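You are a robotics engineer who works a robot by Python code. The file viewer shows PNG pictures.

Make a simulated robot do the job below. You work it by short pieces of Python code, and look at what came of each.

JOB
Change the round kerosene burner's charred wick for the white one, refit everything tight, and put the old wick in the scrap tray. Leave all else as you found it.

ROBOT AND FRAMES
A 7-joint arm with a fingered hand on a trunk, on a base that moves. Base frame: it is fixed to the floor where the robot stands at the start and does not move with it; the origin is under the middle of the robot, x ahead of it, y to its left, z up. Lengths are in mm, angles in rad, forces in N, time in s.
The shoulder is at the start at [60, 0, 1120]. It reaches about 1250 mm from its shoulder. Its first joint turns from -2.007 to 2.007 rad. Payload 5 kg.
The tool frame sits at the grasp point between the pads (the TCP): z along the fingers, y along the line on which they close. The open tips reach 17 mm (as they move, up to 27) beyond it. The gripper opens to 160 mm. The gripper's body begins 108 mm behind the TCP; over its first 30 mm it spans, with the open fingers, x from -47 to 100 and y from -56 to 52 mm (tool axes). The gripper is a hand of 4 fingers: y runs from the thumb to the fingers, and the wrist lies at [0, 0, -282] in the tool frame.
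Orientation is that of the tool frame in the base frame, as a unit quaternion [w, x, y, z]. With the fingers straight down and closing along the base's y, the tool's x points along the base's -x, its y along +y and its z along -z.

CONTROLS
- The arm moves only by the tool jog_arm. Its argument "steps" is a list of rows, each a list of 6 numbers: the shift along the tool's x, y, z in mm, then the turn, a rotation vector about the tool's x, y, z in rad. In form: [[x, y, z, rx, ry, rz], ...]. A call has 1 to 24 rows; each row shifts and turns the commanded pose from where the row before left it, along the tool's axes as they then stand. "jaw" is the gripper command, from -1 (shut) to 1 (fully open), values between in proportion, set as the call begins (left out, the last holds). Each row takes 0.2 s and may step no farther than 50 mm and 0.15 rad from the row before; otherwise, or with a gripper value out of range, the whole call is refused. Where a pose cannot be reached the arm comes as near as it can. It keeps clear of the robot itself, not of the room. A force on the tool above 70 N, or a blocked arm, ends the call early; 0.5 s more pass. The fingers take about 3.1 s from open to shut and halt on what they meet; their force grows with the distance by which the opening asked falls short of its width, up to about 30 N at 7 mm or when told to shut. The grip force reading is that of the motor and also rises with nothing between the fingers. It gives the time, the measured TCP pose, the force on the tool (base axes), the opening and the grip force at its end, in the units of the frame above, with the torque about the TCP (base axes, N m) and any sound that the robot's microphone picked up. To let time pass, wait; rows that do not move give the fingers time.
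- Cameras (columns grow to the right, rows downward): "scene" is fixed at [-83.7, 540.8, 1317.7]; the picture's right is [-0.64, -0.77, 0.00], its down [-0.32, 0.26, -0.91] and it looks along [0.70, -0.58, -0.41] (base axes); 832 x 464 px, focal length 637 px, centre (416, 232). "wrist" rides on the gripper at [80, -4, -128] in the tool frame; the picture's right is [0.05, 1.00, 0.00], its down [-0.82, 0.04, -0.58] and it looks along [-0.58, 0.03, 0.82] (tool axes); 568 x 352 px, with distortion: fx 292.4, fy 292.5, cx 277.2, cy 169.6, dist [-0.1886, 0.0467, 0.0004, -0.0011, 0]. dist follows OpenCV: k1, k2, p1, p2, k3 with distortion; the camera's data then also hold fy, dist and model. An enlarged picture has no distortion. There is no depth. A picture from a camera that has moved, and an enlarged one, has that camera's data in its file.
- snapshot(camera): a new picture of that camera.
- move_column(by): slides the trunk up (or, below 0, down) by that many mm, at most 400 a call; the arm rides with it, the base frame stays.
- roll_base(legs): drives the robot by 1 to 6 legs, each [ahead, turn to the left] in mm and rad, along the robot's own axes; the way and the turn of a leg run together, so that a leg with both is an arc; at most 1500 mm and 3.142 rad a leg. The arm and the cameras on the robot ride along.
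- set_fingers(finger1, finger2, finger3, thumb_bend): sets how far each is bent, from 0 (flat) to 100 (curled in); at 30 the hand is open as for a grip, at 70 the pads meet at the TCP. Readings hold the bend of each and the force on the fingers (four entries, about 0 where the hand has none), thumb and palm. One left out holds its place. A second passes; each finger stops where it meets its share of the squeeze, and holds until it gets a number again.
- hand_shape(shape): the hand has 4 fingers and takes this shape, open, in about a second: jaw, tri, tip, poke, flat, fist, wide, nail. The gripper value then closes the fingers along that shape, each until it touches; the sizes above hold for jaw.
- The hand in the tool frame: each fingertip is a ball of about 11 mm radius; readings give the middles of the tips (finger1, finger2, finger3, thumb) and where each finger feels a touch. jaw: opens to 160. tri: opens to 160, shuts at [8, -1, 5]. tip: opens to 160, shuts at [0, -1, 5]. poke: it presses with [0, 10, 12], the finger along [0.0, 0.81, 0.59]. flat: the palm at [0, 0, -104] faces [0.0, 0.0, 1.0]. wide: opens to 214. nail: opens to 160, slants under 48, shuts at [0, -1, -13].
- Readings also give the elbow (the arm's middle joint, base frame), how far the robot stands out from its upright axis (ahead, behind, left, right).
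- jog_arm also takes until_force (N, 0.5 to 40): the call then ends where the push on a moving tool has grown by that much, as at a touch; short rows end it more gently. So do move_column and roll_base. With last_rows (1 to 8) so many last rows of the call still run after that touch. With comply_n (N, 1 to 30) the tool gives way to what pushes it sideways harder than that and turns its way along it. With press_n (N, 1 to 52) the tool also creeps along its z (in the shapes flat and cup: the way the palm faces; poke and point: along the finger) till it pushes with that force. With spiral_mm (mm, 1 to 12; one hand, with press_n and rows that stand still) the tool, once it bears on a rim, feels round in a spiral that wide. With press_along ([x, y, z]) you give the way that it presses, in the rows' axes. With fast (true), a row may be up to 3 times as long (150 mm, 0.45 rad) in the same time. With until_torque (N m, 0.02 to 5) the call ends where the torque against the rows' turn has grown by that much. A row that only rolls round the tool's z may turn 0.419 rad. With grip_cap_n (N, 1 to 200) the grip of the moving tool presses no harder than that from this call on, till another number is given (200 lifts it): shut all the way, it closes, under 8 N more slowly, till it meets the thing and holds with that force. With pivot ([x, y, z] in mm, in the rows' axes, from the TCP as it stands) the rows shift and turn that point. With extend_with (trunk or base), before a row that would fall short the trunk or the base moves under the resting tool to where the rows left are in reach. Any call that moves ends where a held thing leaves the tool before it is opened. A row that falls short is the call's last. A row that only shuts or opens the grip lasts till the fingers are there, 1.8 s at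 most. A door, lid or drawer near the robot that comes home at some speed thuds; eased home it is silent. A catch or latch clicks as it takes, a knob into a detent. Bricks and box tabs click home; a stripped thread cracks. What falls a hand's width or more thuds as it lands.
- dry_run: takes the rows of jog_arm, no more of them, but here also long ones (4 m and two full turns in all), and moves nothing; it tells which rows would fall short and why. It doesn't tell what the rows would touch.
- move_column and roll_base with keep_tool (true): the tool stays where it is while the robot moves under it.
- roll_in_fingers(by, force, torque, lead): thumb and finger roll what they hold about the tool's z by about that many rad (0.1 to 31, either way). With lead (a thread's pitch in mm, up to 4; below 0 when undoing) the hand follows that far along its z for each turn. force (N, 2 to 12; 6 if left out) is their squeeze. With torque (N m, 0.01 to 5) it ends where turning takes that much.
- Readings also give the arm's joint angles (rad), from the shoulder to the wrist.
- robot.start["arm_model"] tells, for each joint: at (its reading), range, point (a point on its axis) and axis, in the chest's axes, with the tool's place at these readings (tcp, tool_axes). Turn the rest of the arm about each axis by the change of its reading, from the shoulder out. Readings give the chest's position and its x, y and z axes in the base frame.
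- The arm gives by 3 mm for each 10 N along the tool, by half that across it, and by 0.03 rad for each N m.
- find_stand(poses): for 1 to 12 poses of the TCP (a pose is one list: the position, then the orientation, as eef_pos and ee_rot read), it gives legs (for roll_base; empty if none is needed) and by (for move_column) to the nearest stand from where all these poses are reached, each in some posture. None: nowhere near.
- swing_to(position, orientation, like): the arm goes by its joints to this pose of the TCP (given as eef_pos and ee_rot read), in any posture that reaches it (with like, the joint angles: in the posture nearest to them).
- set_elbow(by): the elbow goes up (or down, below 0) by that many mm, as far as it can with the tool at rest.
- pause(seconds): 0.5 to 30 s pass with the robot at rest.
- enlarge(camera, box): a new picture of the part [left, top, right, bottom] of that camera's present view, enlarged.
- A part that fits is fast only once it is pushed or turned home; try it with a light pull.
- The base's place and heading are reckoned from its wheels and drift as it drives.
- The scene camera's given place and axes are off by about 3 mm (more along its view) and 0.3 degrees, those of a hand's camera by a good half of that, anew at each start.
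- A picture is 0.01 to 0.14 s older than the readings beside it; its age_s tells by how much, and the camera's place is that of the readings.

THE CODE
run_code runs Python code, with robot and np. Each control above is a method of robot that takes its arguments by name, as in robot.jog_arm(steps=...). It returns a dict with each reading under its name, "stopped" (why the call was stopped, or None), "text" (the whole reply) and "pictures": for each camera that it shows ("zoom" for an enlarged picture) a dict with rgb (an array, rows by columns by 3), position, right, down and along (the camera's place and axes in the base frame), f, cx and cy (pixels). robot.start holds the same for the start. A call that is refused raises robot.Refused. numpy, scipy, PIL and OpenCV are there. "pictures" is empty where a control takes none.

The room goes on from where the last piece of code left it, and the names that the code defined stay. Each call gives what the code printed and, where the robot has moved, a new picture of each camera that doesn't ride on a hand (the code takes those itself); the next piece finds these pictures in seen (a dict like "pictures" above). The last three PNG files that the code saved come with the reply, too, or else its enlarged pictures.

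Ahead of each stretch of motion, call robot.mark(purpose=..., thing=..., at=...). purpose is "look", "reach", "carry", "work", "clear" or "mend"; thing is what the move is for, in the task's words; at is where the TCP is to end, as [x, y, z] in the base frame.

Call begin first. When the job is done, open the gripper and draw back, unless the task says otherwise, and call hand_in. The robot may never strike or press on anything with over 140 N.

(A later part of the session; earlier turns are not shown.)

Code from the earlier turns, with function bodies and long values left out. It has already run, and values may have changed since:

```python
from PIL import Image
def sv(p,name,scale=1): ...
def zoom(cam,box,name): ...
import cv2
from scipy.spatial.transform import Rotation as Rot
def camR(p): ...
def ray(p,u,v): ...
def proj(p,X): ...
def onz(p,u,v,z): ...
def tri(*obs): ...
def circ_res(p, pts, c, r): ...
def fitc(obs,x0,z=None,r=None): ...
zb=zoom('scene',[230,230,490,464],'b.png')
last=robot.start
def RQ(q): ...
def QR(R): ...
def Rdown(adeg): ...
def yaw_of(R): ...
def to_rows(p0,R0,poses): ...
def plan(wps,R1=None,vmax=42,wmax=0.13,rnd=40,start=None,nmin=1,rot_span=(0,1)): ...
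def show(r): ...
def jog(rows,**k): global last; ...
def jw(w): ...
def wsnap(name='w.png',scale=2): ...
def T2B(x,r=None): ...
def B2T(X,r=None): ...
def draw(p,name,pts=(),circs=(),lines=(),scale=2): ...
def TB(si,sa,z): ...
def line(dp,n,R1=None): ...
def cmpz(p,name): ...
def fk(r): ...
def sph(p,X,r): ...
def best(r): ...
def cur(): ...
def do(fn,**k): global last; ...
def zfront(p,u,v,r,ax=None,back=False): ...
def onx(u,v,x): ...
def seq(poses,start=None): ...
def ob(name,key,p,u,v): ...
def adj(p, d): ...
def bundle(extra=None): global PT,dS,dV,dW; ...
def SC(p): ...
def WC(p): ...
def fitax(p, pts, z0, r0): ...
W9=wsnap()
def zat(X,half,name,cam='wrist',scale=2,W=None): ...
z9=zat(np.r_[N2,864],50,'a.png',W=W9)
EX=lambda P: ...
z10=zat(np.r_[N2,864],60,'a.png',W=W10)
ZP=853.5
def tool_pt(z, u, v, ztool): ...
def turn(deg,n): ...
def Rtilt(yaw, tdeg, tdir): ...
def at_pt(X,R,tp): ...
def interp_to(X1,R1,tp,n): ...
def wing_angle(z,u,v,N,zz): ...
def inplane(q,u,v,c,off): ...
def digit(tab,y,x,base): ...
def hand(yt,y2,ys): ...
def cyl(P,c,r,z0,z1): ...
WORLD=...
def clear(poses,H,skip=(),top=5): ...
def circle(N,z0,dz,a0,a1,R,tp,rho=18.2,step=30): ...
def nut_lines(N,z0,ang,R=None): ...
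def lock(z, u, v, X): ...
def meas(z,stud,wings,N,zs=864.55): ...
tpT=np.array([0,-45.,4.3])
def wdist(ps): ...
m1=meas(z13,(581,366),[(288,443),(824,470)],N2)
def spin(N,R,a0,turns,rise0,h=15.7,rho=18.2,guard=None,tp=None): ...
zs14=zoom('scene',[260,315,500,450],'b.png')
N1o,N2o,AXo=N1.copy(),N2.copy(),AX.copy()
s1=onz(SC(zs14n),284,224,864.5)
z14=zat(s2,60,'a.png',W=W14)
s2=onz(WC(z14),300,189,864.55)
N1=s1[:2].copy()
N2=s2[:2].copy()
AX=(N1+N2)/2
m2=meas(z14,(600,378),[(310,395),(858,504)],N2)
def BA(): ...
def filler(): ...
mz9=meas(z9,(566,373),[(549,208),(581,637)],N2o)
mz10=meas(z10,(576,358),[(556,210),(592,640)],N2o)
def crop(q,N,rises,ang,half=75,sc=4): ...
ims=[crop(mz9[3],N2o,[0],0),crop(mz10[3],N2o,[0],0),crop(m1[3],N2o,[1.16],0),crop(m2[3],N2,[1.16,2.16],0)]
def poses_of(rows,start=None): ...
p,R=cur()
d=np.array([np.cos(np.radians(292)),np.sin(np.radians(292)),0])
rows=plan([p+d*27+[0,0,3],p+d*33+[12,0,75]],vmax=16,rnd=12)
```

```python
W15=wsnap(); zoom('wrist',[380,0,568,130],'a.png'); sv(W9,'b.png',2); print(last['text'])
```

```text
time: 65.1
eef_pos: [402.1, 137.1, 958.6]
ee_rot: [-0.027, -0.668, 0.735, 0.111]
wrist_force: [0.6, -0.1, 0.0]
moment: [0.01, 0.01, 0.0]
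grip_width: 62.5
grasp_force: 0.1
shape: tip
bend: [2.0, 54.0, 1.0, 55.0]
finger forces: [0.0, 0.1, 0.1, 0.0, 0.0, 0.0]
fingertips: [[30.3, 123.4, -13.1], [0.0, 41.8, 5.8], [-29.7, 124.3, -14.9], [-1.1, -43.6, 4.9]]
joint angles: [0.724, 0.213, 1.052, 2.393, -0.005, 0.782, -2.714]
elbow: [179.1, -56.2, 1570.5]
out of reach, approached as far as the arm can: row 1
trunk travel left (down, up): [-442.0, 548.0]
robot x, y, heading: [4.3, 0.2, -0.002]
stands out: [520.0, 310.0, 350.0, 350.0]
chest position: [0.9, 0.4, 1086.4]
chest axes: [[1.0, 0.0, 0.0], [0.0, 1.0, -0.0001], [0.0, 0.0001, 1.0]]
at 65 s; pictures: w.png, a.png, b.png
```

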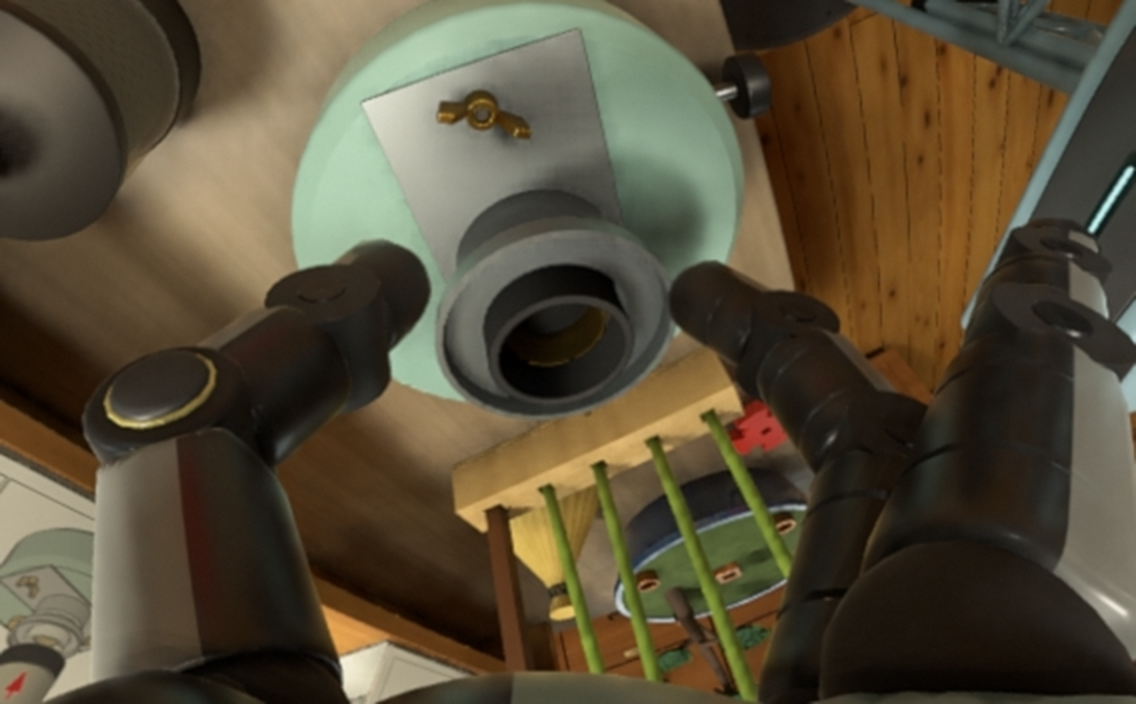

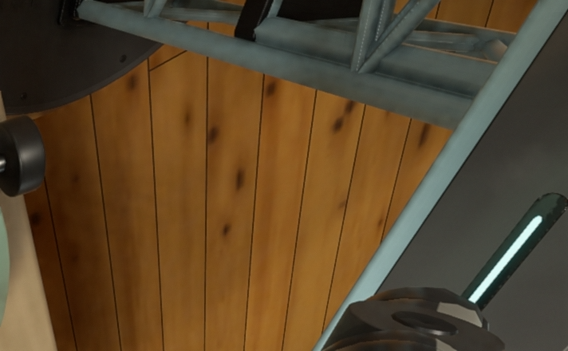

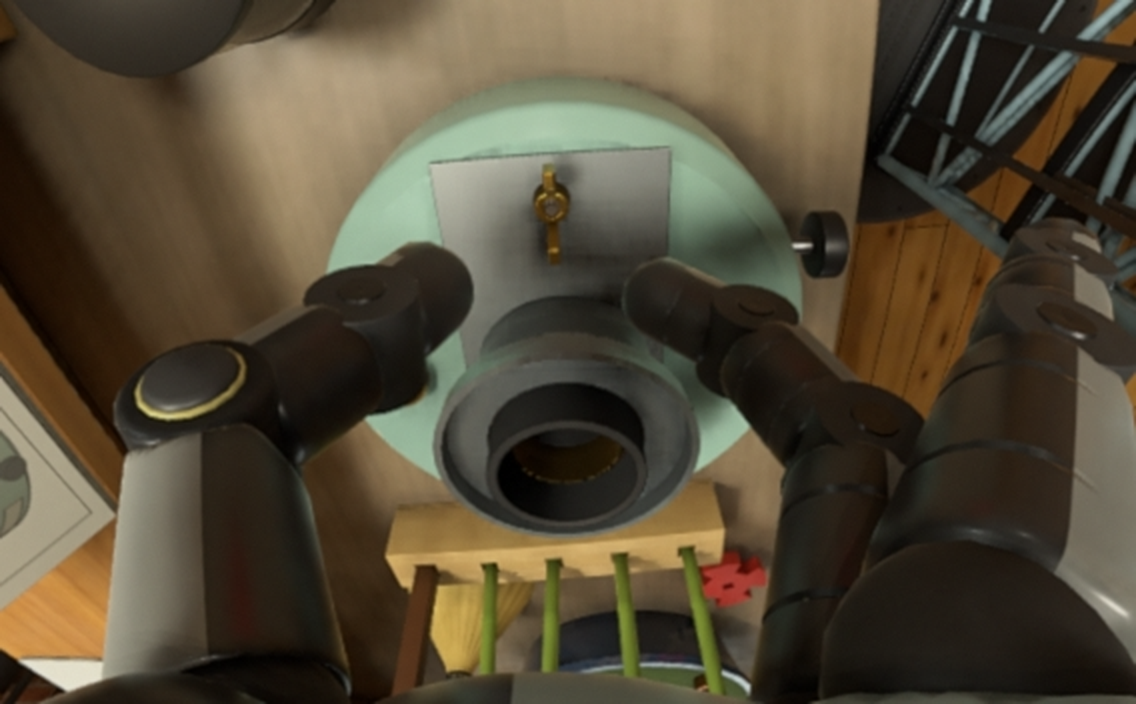

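```python
z15=zat(np.r_[N2,864],50,'a.png',W=W15)
RS2=Rtilt(260,12,318)
ps=circle(N2,871,0,280,640,RS2,tpT)
print(clear(ps,hand(-45,43,124),top=3))
pe=circle(N2,871,0,278,280,RS2,tpT,rho=19)[0][0]
robot.mark(purpose='reach',thing='right wing nut',at=pe.tolist())
jog(plan([np.r_[pe[:2],cur()[0][2]+12]],RS2,vmax=20))
W16=wsnap(None); z16=zat(np.r_[N2,864],50,'b.png',W=W16)
dz=pe[2]+12-cur()[0][2]; print(dz)
do('move_column',by=float(dz))
print(last['chest position'],'thumb',cur()[0]+cur()[1]@tpT-np.r_[N2,ZP])
W17=wsnap(); z17=zat(np.r_[N2,864],60,'c.png',W=W17)
```

```text
[(('thumb', 'collar'), 7.2), (('thumb', 'tank'), 8.5), (('thumb', 'neck'), 10.9)]
t 66.5 pos [373.  109.2 972.6] yaw 259.6 z [-0.1603, 0.138, -0.9774] F [0.0, -0.4, -0.6] M [-0.02, 0.0, -0.05] w 62.5 gf 0.0 stop None
   ff [0.0, 0.0, 0.1, 0.1, 0.0, 0.0] tips [[30.3, 123.4, -13.1], [0.0, 41.8, 5.8], [-29.7, 124.3, -14.9], [-1.1, -43.6, 4.9]] q [0.775, 0.021, 0.974, 2.475, 0.211, 0.794, -2.927]
-76.02081548142644
t 67.3 pos [372.8 107.5 963.9] yaw 259.5 z [-0.1588, 0.1393, -0.9774] F [0.1, -0.5, -0.6] M [0.01, 0.04, 0.01] w 62.5 gf 0.1 stop None
   ff [0.0, 0.1, 0.0, 0.0, 0.0, 0.1] tips [[30.3, 123.4, -13.1], [0.0, 41.8, 5.8], [-29.7, 124.3, -14.9], [-1.1, -43.6, 4.9]] q [0.635, 0.023, 0.833, 2.477, 0.211, 0.791, -2.93]
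   >> ["out of reach, approached as far as the arm can: row 1 (row 1: the arm would meet the robot's body; short by 69.0 mm and 0.0 rad)"]
[-0.5, -0.2, 1082.5] thumb [  1.44 -19.66  98.55]
at 67 s; pictures: scene, b.png, w.png, c.png
```

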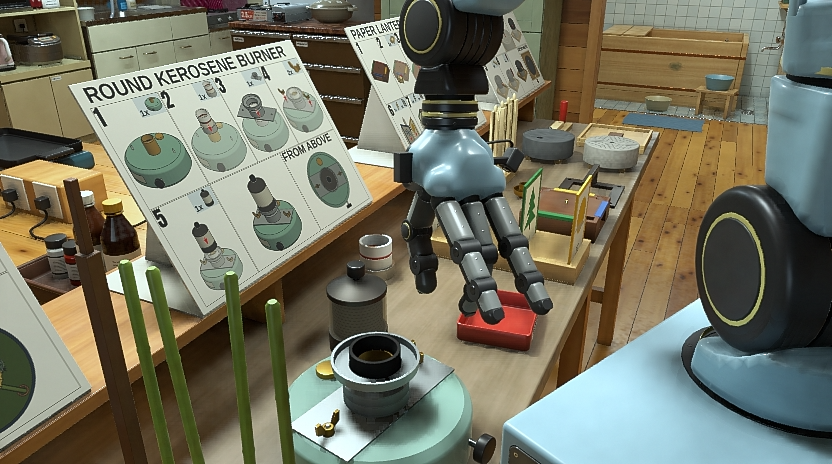

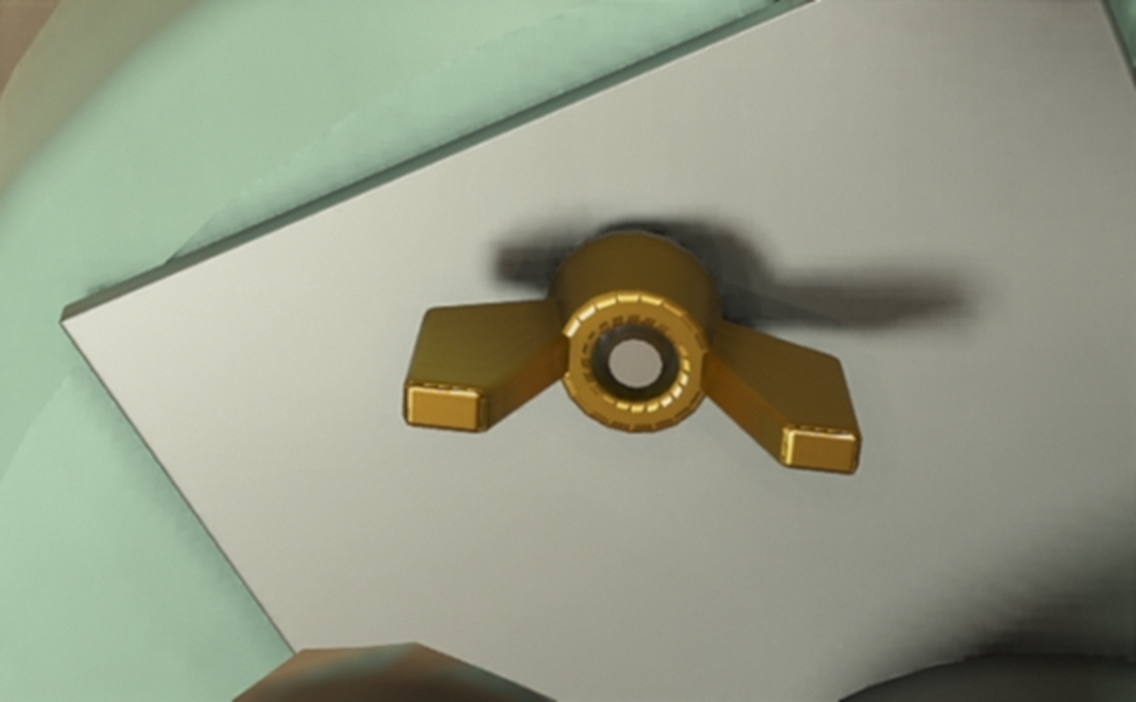

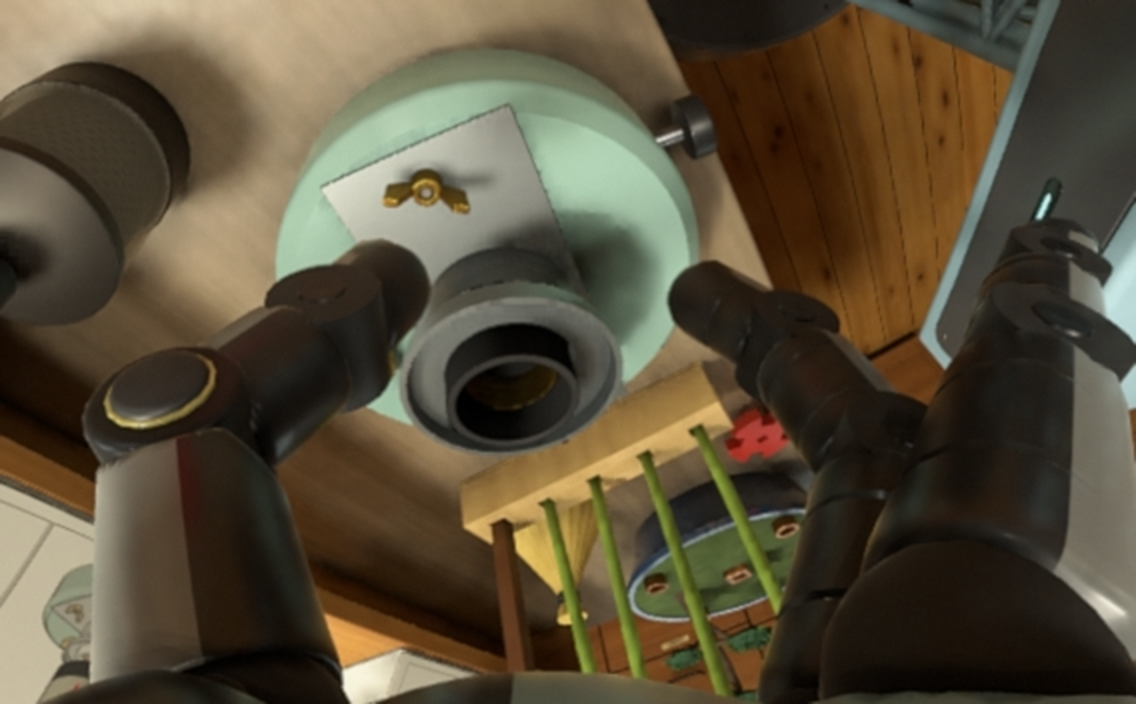

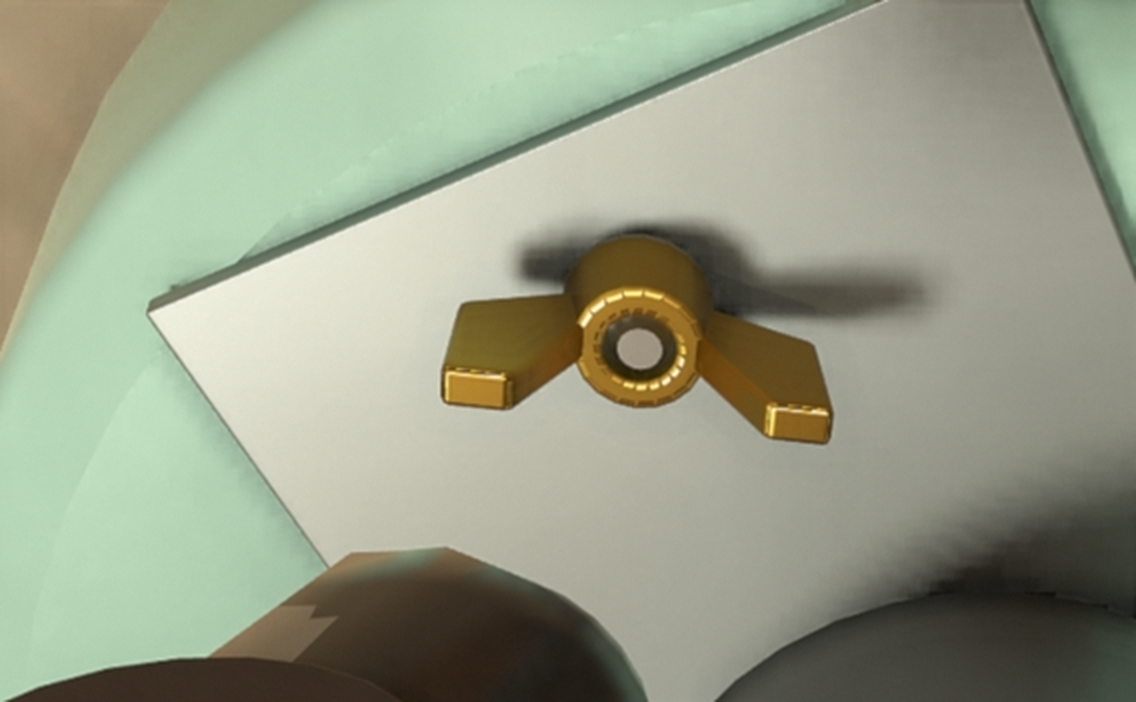

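```python
s2=onz(WC(z16),635/2,363/2,864.55); s2b=onz(WC(z17),639/2,348/2,864.55); print(s2,s2b,N2)
robot.mark(purpose='mend',thing='right wing nut',at=cur()[0].tolist())
do('roll_base',legs=[[-90,0]],keep_tool=True)
print(last['chest position'],last['robot x, y, heading'],cur()[0],fk(last)[0])
W18=wsnap(); z18=zat(np.r_[N2,864],50,'c.png',W=W18)
```

```text
[410.19 120.54 864.55] [409.21 119.25 864.55] [413.86 120.5 ]
t 69.9 pos [373.  107.2 964.5] yaw 259.6 z [-0.1603, 0.138, -0.9774] F [-0.2, -0.7, -0.5] M [-0.03, 0.01, 0.03] w 62.5 gf 0.2 stop None
   ff [0.0, 0.0, 0.0, 0.1, 0.1, 0.0] tips [[30.3, 123.4, -13.1], [0.0, 41.8, 5.8], [-29.7, 124.3, -14.9], [-1.1, -43.6, 4.9]] q [0.62, 0.234, 0.848, 2.281, -0.007, 0.829, -2.738]
[-90.5, -1.4, 1080.0] [-90.7, -3.5, 0.0] [372.7  106.34 965.05] [372.57 105.97 965.29]
at 70 s; pictures: scene, w.png, c.png
```

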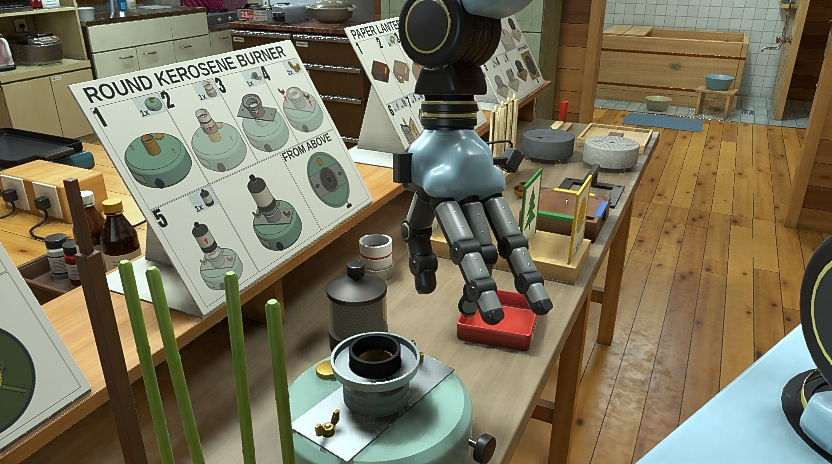

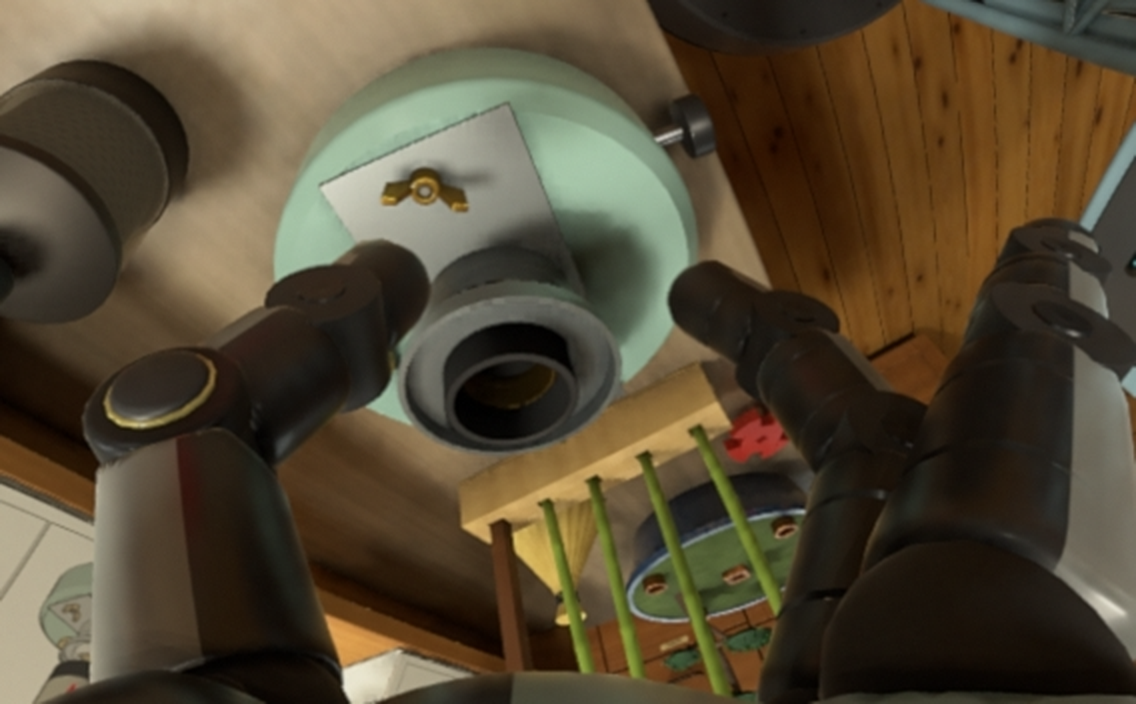

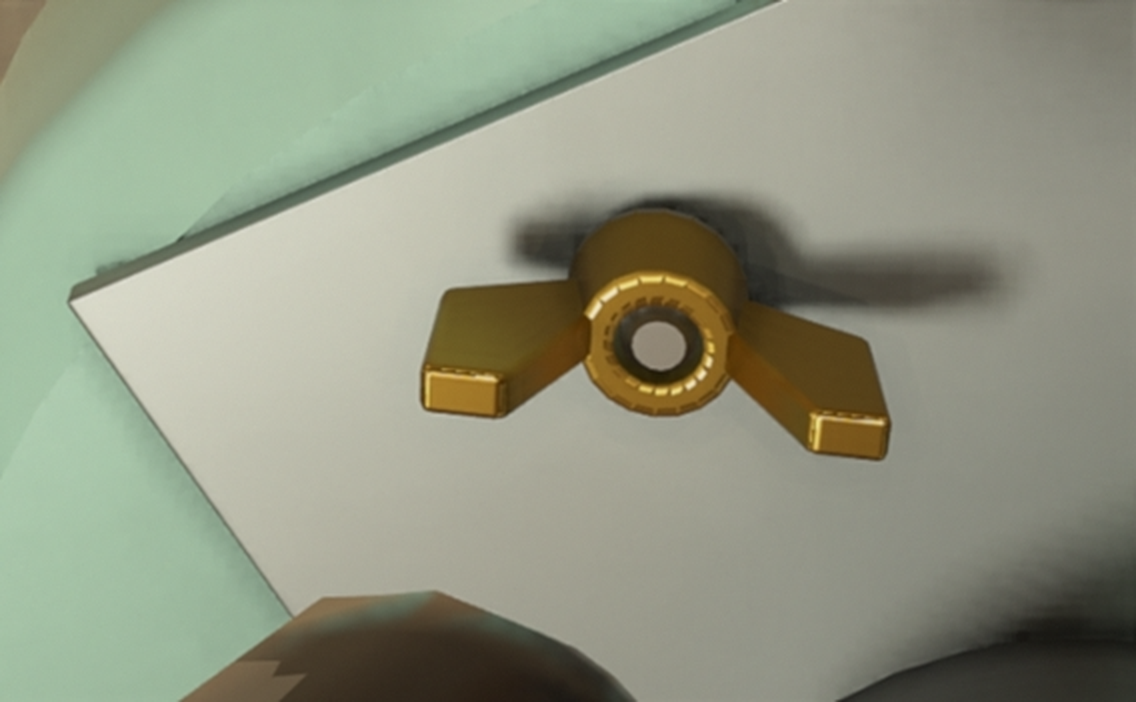

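```python
WORLD['robot']=lambda P:np.hypot(np.hypot(np.maximum(P[:,0]-170-last['chest position'][0],0),np.maximum(np.abs(P[:,1])-242,0)),np.maximum(P[:,2]-(last['chest position'][2]-105),0))
s2=onz(WC(z18),658/2,345/2,864.55); print(s2)
zs18=zoom('scene',[280,385,420,464],'c.png')
def disc(z,u,v,rad=14):
    # centre of the flat stud top near (u,v)
    g=z['rgb'].astype(float); u,v=int(round(u)),int(round(v)); c=g[v-1:v+2,u-1:u+2].reshape(-1,3).mean(0)
    P=g[v-2*rad:v+2*rad+1,u-2*rad:u+2*rad+1]; m=(np.abs(P-c).max(2)<28).astype('uint8'); n,lab=cv2.connectedComponents(m,connectivity=4)
    ys,xs=np.nonzero(lab==lab[2*rad,2*rad]); return u-2*rad+xs.mean()+0.5,v-2*rad+ys.mean()+0.5,len(xs)
print(disc(z18,329,172), disc(zs18,284,224))
```

```text
[408.16 119.52 864.55]
(np.float64(329.43004115226336), np.float64(172.80658436213992), 486) (np.float64(287.0622119815668), np.float64(235.3110599078341), 434)
at 70 s; pictures: c.png
```

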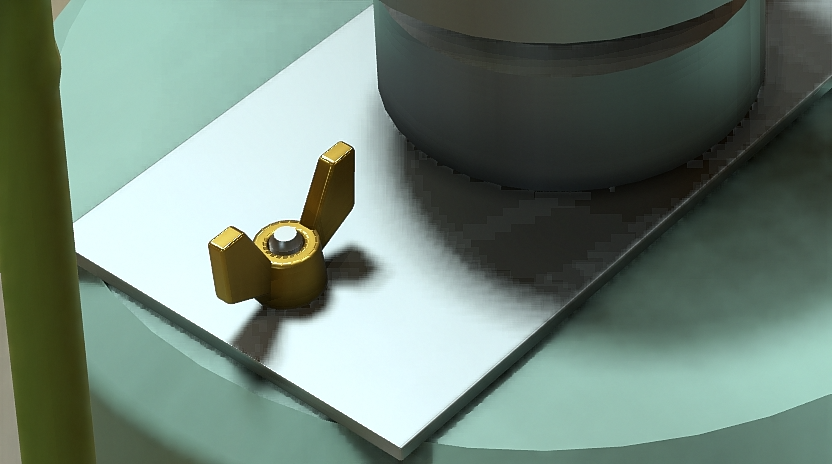

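```python
N1=onz(SC(zs18),286.5,233.5,864.5)[:2]; N2=np.array([408.4,119.5]); AX=(N1+N2)/2; print(N1,np.linalg.norm(N1-N2),BA(),AX-AXo)
m3=meas(z18,(658,345),[(463,392),(848,436)],N2); print(m3[:3])
RS2=Rtilt(260,10,295); tpT=np.array([0,-44.5,4.4])
ps=circle(N2,871.2,0,275,640,RS2,tpT)
print(clear(ps,hand(-44.5,42.5,124),top=3),wdist(ps))
pe=circle(N2,871.2,0,272,280,RS2,tpT,rho=19)[0][0]
robot.mark(purpose='reach',thing='right wing nut',at=pe.tolist())
jog(plan([pe+[0,0,25],pe],RS2,vmax=22,rnd=10))
W19=wsnap(None); z19=zat(np.r_[N2,864],60,'a.png',W=W19)
print('thumb',cur()[0]+cur()[1]@tpT-np.r_[N2,ZP])
```

```text
[373.66 272.61] 157.00604131463902 102.78428897994308 [-10.29 -27.55]
camera shift [ 0.23 -0.03  0.02]
(np.float64(340.90888094529896), np.float64(2.1543541635377874), array([ 0.1, -0. ,  0.2,  0. ]))
[(('thumb', 'collar'), 6.6), (('thumb', 'tank'), 8.8), (('thumb', 'neck'), 11.8)] 413.70806307740986
t 71.6 pos [366.3 106.8 878.8] yaw 260.0 z [-0.0748, 0.1533, -0.9853] F [-0.4, -0.3, 0.1] M [0.03, 0.04, 0.0] w 62.5 gf 0.0 stop None
   ff [0.1, 0.1, 0.0, 0.0, 0.1, 0.0] tips [[30.3, 123.4, -13.1], [0.0, 41.8, 5.8], [-29.7, 124.3, -14.9], [-1.1, -43.6, 4.9]] q [0.527, 0.358, 0.757, 2.405, -0.152, 0.518, -2.634]
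thumb [  0.28 -19.35  17.07]
at 72 s; pictures: scene, a.png
```

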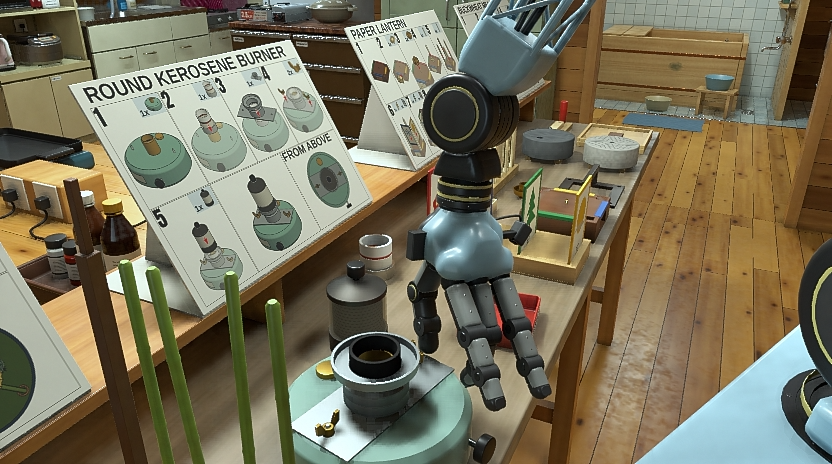

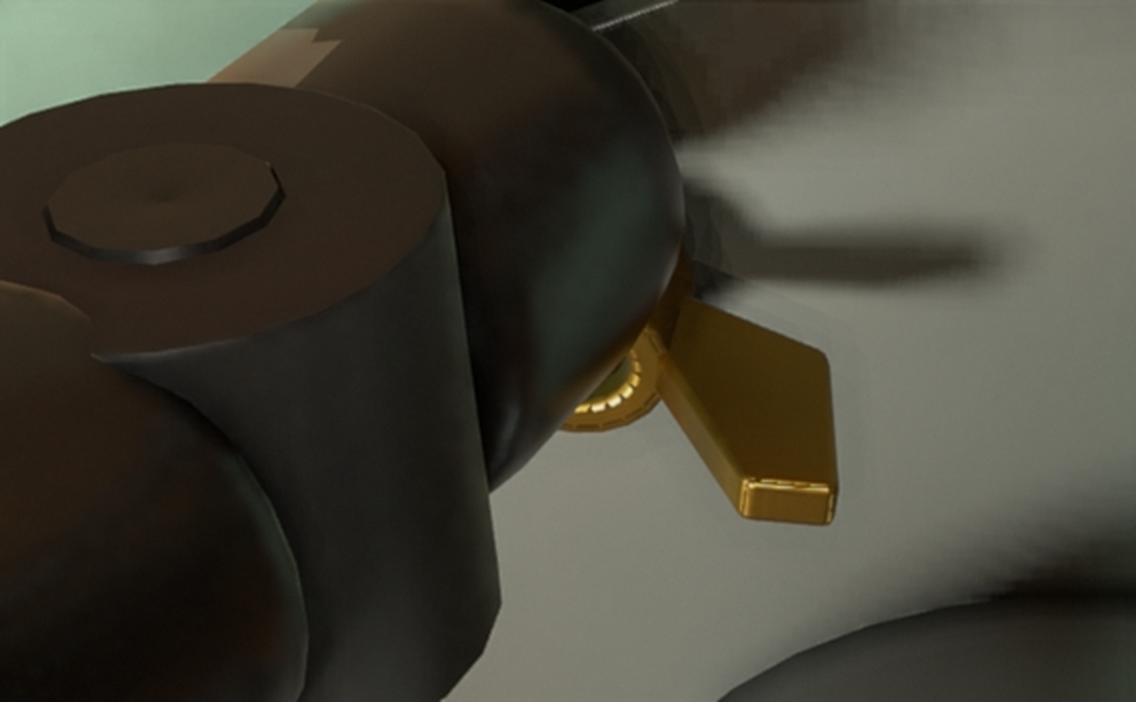

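```python
robot.mark(purpose='work',thing='right wing nut',at=circle(N2,871.3,0,350,351,RS2,tpT)[0][0].tolist())
jog(seq(circle(N2,871.2,0.1,272,352,RS2,tpT,step=10)[1:]),until_force=5)
print('thumb',cur()[0]+cur()[1]@tpT-np.r_[N2,ZP])
W19=wsnap(); z19=zat(np.r_[N2,864],60,'a.png',W=W19)
```

```text
t 73.7 pos [383.8 124.9 880.7] yaw 259.2 z [-0.0721, 0.155, -0.9853] F [0.0, -1.6, 0.8] M [-0.03, 0.01, -0.06] w 65.3 gf 0.0 stop None
   ff [0.1, 0.0, 0.1, 0.1, 2.0, 0.1] tips [[30.3, 123.4, -13.1], [0.0, 41.8, 5.8], [-29.7, 124.3, -14.9], [-0.2, -46.9, 4.4]] q [0.468, 0.384, 0.737, 2.356, -0.171, 0.536, -2.574]
   >> ['touch: [-, -, -, [-7.4, -39.1, 6.1]]']
thumb [18.66 -2.36 18.5 ]
at 74 s; pictures: scene, w.png, a.png
```

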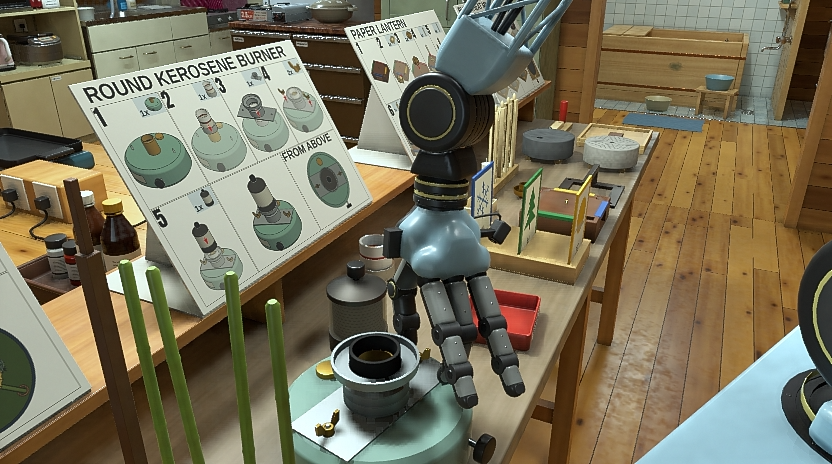

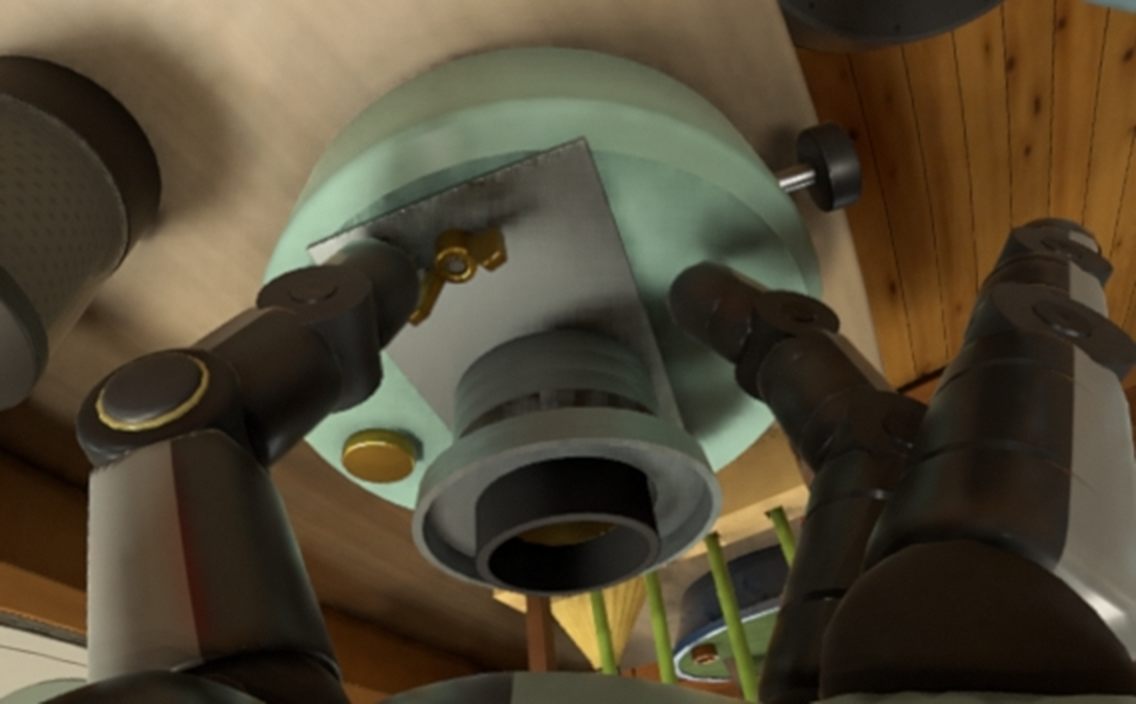

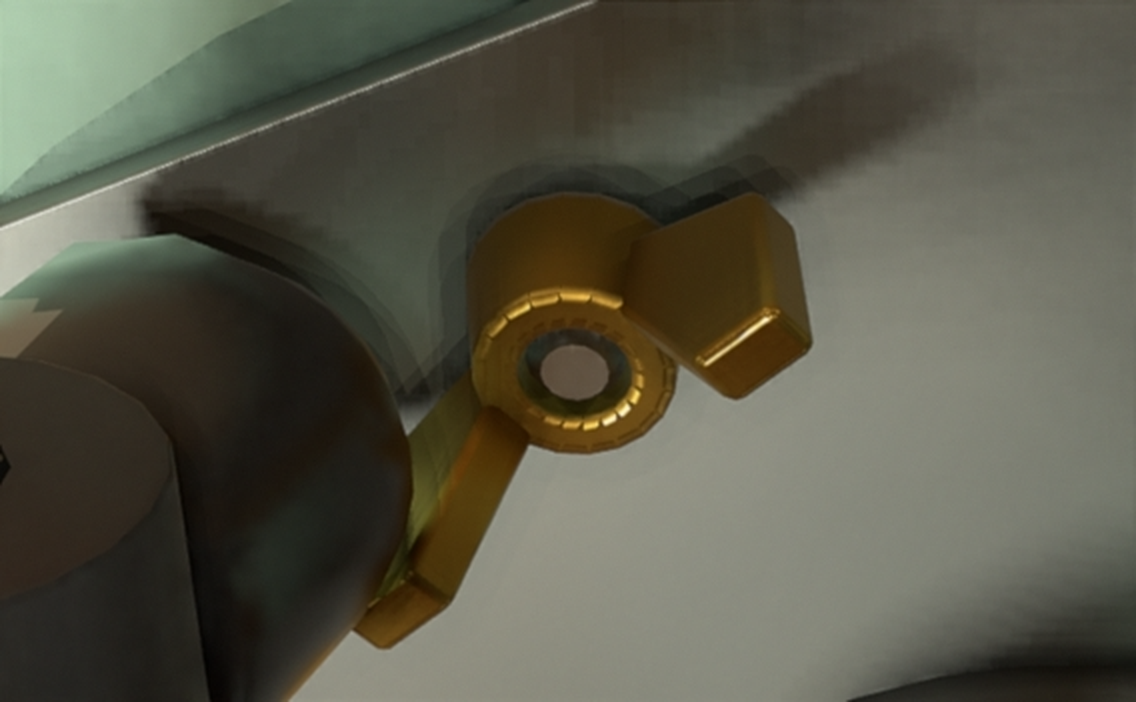

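```python
m=meas(z19,(574,372),[(403,612),(753,353)],N2); print(m[:3])
def spin(N,R,a0,a1,rise0,h=15.7,rho=18.3,guard=6,tp=None,step=15):
    tp=tpT if tp is None else tp
    ps=circle(N,ZP+h+rise0,(a1-a0)/360.,a0,a1,R,tp,rho=rho,step=step)[1:]
    jog(seq(ps),until_force=guard)
    d=cur()[0]+cur()[1]@tp-np.r_[N,ZP]; print('thumb',d,'angle %.0f rho %.1f'%(np.degrees(np.arctan2(d[1],d[0]))%360,np.hypot(*d[:2])))
def look(N,name='a.png',z=865):
    global Wl,zl
    Wl=wsnap(None); zl=zat(np.r_[N,z],60,name,W=Wl); return zl
spin(N2,RS2,352,352+360,2.3)
look(N2);
```

```text
camera shift [-0.3  -0.17 -0.18]
(np.float64(31.61665299010749), np.float64(2.22420015730565), array([-2.3,  0.1, -2. , -0.3]))
t 79.0 pos [383.6 124.  880. ] yaw 259.7 z [-0.075, 0.1634, -0.9837] F [1.4, -2.0, 0.5] M [-0.04, -0.01, -0.11] w 65.4 gf 0.1 stop None
   ff [0.0, 0.0, 0.1, 0.1, 1.9, 0.1] tips [[30.3, 123.4, -13.1], [0.0, 41.8, 5.8], [-29.7, 124.3, -14.9], [-0.2, -46.9, 4.4]] q [0.496, 0.387, 0.761, 2.36, -0.169, 0.534, -2.587]
   >> ['touch: [-, -, -, [-7.4, -38.6, 5.7]]']
thumb [17.86 -2.54 18.81] angle 352 rho 18.0
at 79 s; pictures: scene, a.png
```

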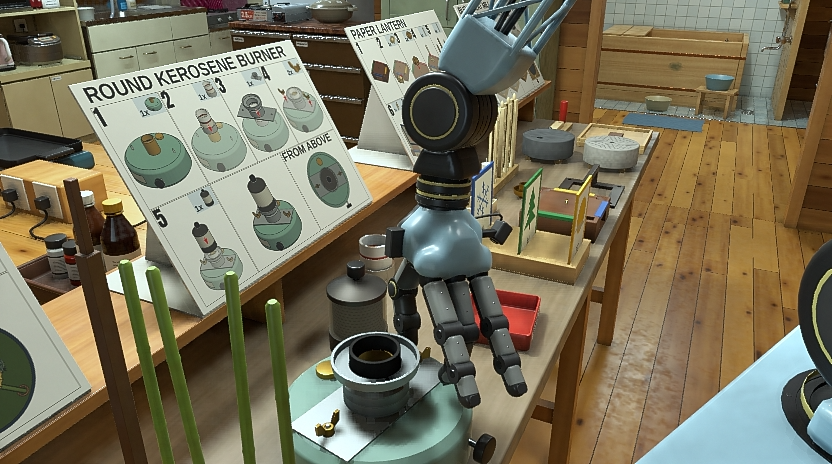

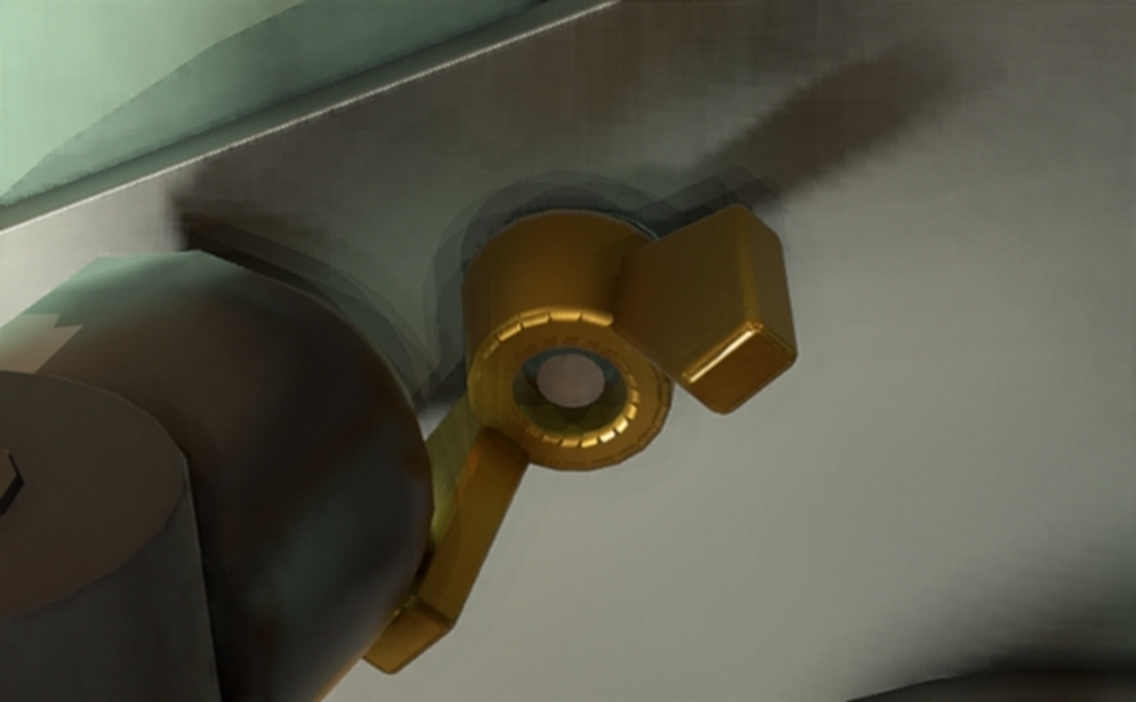

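```python
m=meas(zl,(571,380),[(409,637),(738,368)],N2); print(m[:3])
spin(N2,RS2,352,352+360,3.3)
look(N2);
```

```text
camera shift [-1.17 -0.77 -0.8 ]
(np.float64(34.957052475245995), np.float64(3.143618501209315), array([-2.8,  1.1, -0.9, -1.5]))
t 84.1 pos [383.5 124.  882.2] yaw 259.5 z [-0.0716, 0.1506, -0.986] F [-0.3, 0.2, -0.9] M [0.01, 0.03, 0.01] w 64.0 gf 0.0 stop None
   ff [0.1, 0.0, 0.0, 0.0, 0.1, 0.0] tips [[30.3, 123.4, -13.1], [0.0, 41.8, 5.8], [-29.7, 124.3, -14.9], [-0.5, -45.9, 5.1]] q [0.482, 0.379, 0.749, 2.358, -0.171, 0.541, -2.581]
thumb [17.86 -3.39 20.56] angle 349 rho 18.2
at 84 s; pictures: scene, a.png
```

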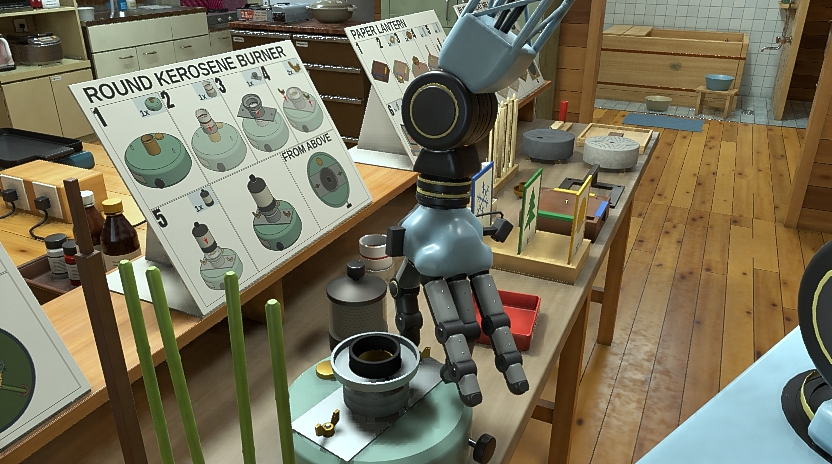

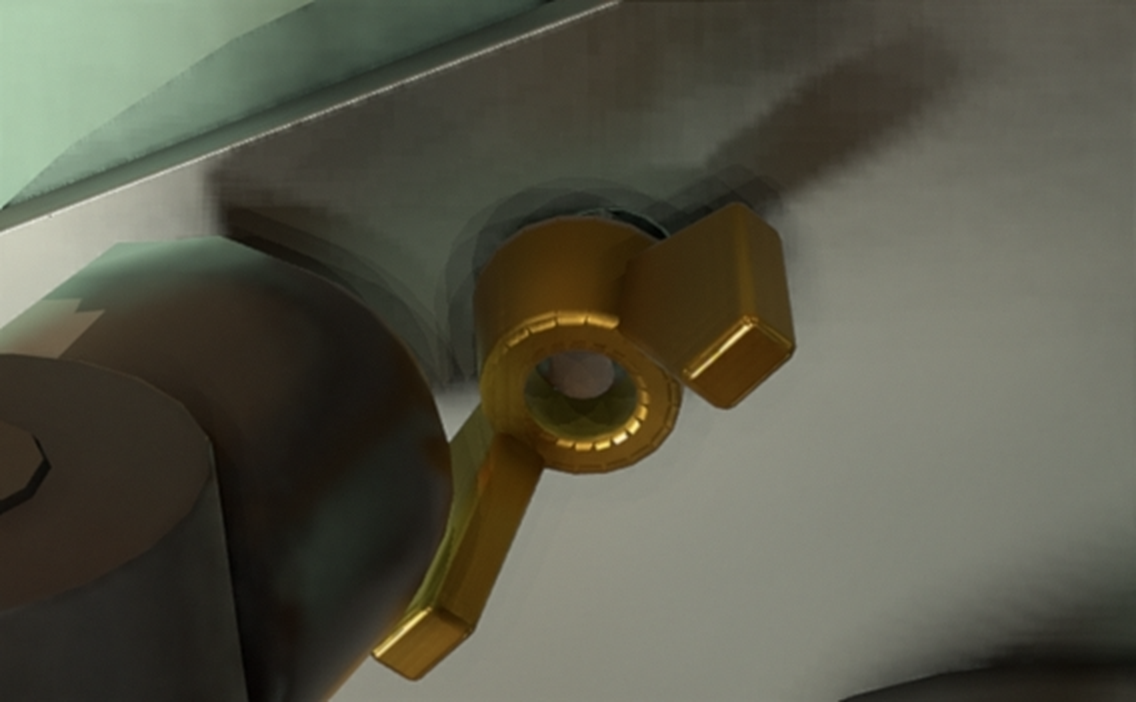

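```python
m=meas(zl,(581,370),[(423,642),(739,363)],N2); print(m[:3])
spin(N2,RS2,350,350+66,4.1,guard=4)
look(N2,z=868);
```

```text
camera shift [-0.47 -0.41 -0.39]
(np.float64(36.83392371866677), np.float64(4.459086340014575), array([-1.6,  0.5, -0.8, -0.7]))
t 85.5 pos [375.7 142.5 883. ] yaw 259.6 z [-0.0768, 0.1567, -0.9847] F [-0.5, -0.3, -0.4] M [0.01, 0.02, 0.0] w 64.0 gf 0.0 stop None
   ff [0.0, 0.1, 0.0, 0.1, 0.0, 0.0] tips [[30.3, 123.4, -13.1], [0.0, 41.8, 5.8], [-29.7, 124.3, -14.9], [-0.5, -45.9, 5.1]] q [0.449, 0.379, 0.759, 2.365, -0.164, 0.532, -2.545]
thumb [ 9.96 15.6  20.27] angle 57 rho 18.5
at 86 s; pictures: scene, a.png
```

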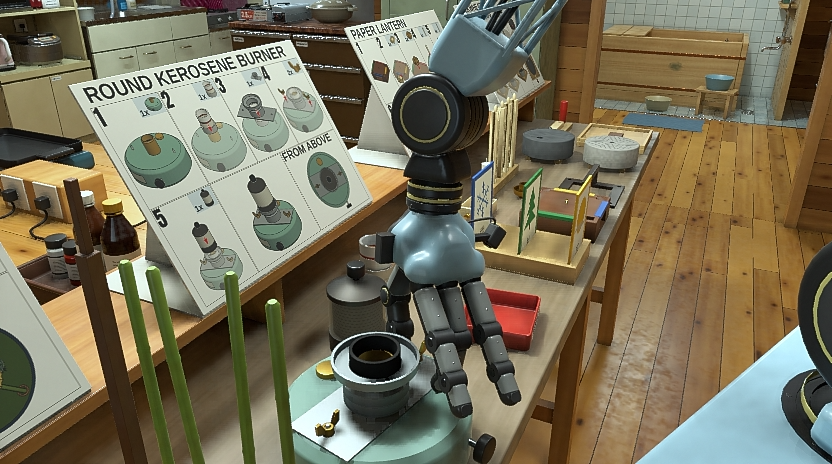

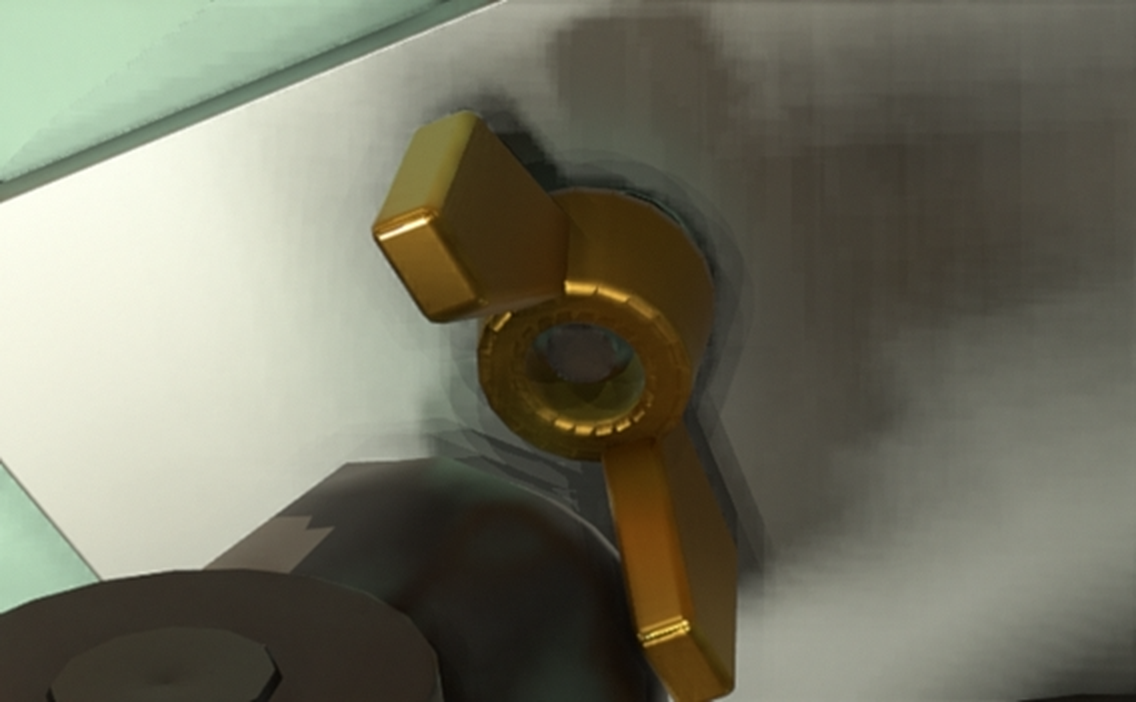

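```python
m=meas(zl,(582,354),[(430,267),(688,665)],N2); print(m[:3])
ZT=780.6
TRAY=np.array([(487.8,-16.7),(399.2,-74.5),(457.5,-165.7),(546.5,-108)])
def boxd(P,C,z0,z1):
    c=C.mean(0); e1=C[1]-C[0]; l1=np.linalg.norm(e1); e1=e1/l1; e2=np.array([-e1[1],e1[0]]); l2=abs((C[2]-C[1])@e2)
    a=np.abs((P[:,:2]-c)@e1)-l1/2; b=np.abs((P[:,:2]-c)@e2)-l2/2; h=np.maximum(z0-P[:,2],P[:,2]-z1)
    return np.linalg.norm(np.maximum(np.c_[a,b,h],0),axis=1)+np.minimum(np.max(np.c_[a,b,h],axis=1),0)
tr=[onz(SC(zb),u,v,ZT) for u,v in [(609,216),(751,240),(771,165)]]; print(tr)
TRAY=np.array([tr[0][:2],tr[1][:2],tr[2][:2],tr[0][:2]+tr[2][:2]-tr[1][:2]])
WORLD['tray']=lambda P:boxd(P,TRAY,ZT,ZT+33)
SA=np.array([455,40.]); SB=np.array([390,24.])
for S in (SA,SB): print(clear([(np.r_[S,ZT+18],Rdown(283))],hand(-28,26,122),skip=('table',),top=3))
ang=m[0]%180+180; R=Rdown(ang); N2=N2+[0.3,0.3]
tgt=np.r_[N2,874.2]+R[:,1]*0.5
robot.mark(purpose='reach',thing='right wing nut',at=tgt.tolist())
rows=plan([tgt],R,vmax=10,wmax=0.09); print(len(rows),clear(poses_of(rows),hand(-40,38,124),top=3))
jog(rows,jaw=jw(32))
look(N2,z=868); print(cur()[0])
```

```text
camera shift [-0.8  -0.62 -0.57]
(np.float64(282.3353945328893), np.float64(4.01893172814399), array([-2.9, -0.2, -3.5, -0.9]))
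[array([492.56, -27.73, 780.6 ]), array([402.87, -85.83, 780.6 ]), array([ 461.63, -178.53,  780.6 ])]
[(('thumb', 'chimney'), 9.9), (('f3', 'tank'), 26.9), (('body', 'chimney'), 36.8)]
[(('body', 'tank'), 48.3), (('thumb', 'tank'), 48.5), (('f3', 'tank'), 57.8)]
7 [(('f2', 'tank'), 5.6), (('thumb', 'tank'), 7.5), (('thumb', 'collar'), 12.2)]
t 87.5 pos [408.7 120.3 872.3] yaw 282.5 z [0.0053, 0.0034, -1.0] F [-0.6, 0.8, 0.3] M [-0.02, 0.0, -0.02] w 31.5 gf 0.2 stop None
   ff [0.0, 0.1, 0.0, 0.1, 0.0, 0.0] tips [[30.2, 125.1, -15.5], [-0.5, 25.5, 6.4], [-29.7, 124.3, -14.9], [-0.5, -29.0, 4.5]] q [0.328, 0.393, 0.675, 2.33, -0.478, 0.545, -2.634]
[408.32 119.86 873.18]
at 87 s; pictures: scene, a.png
```

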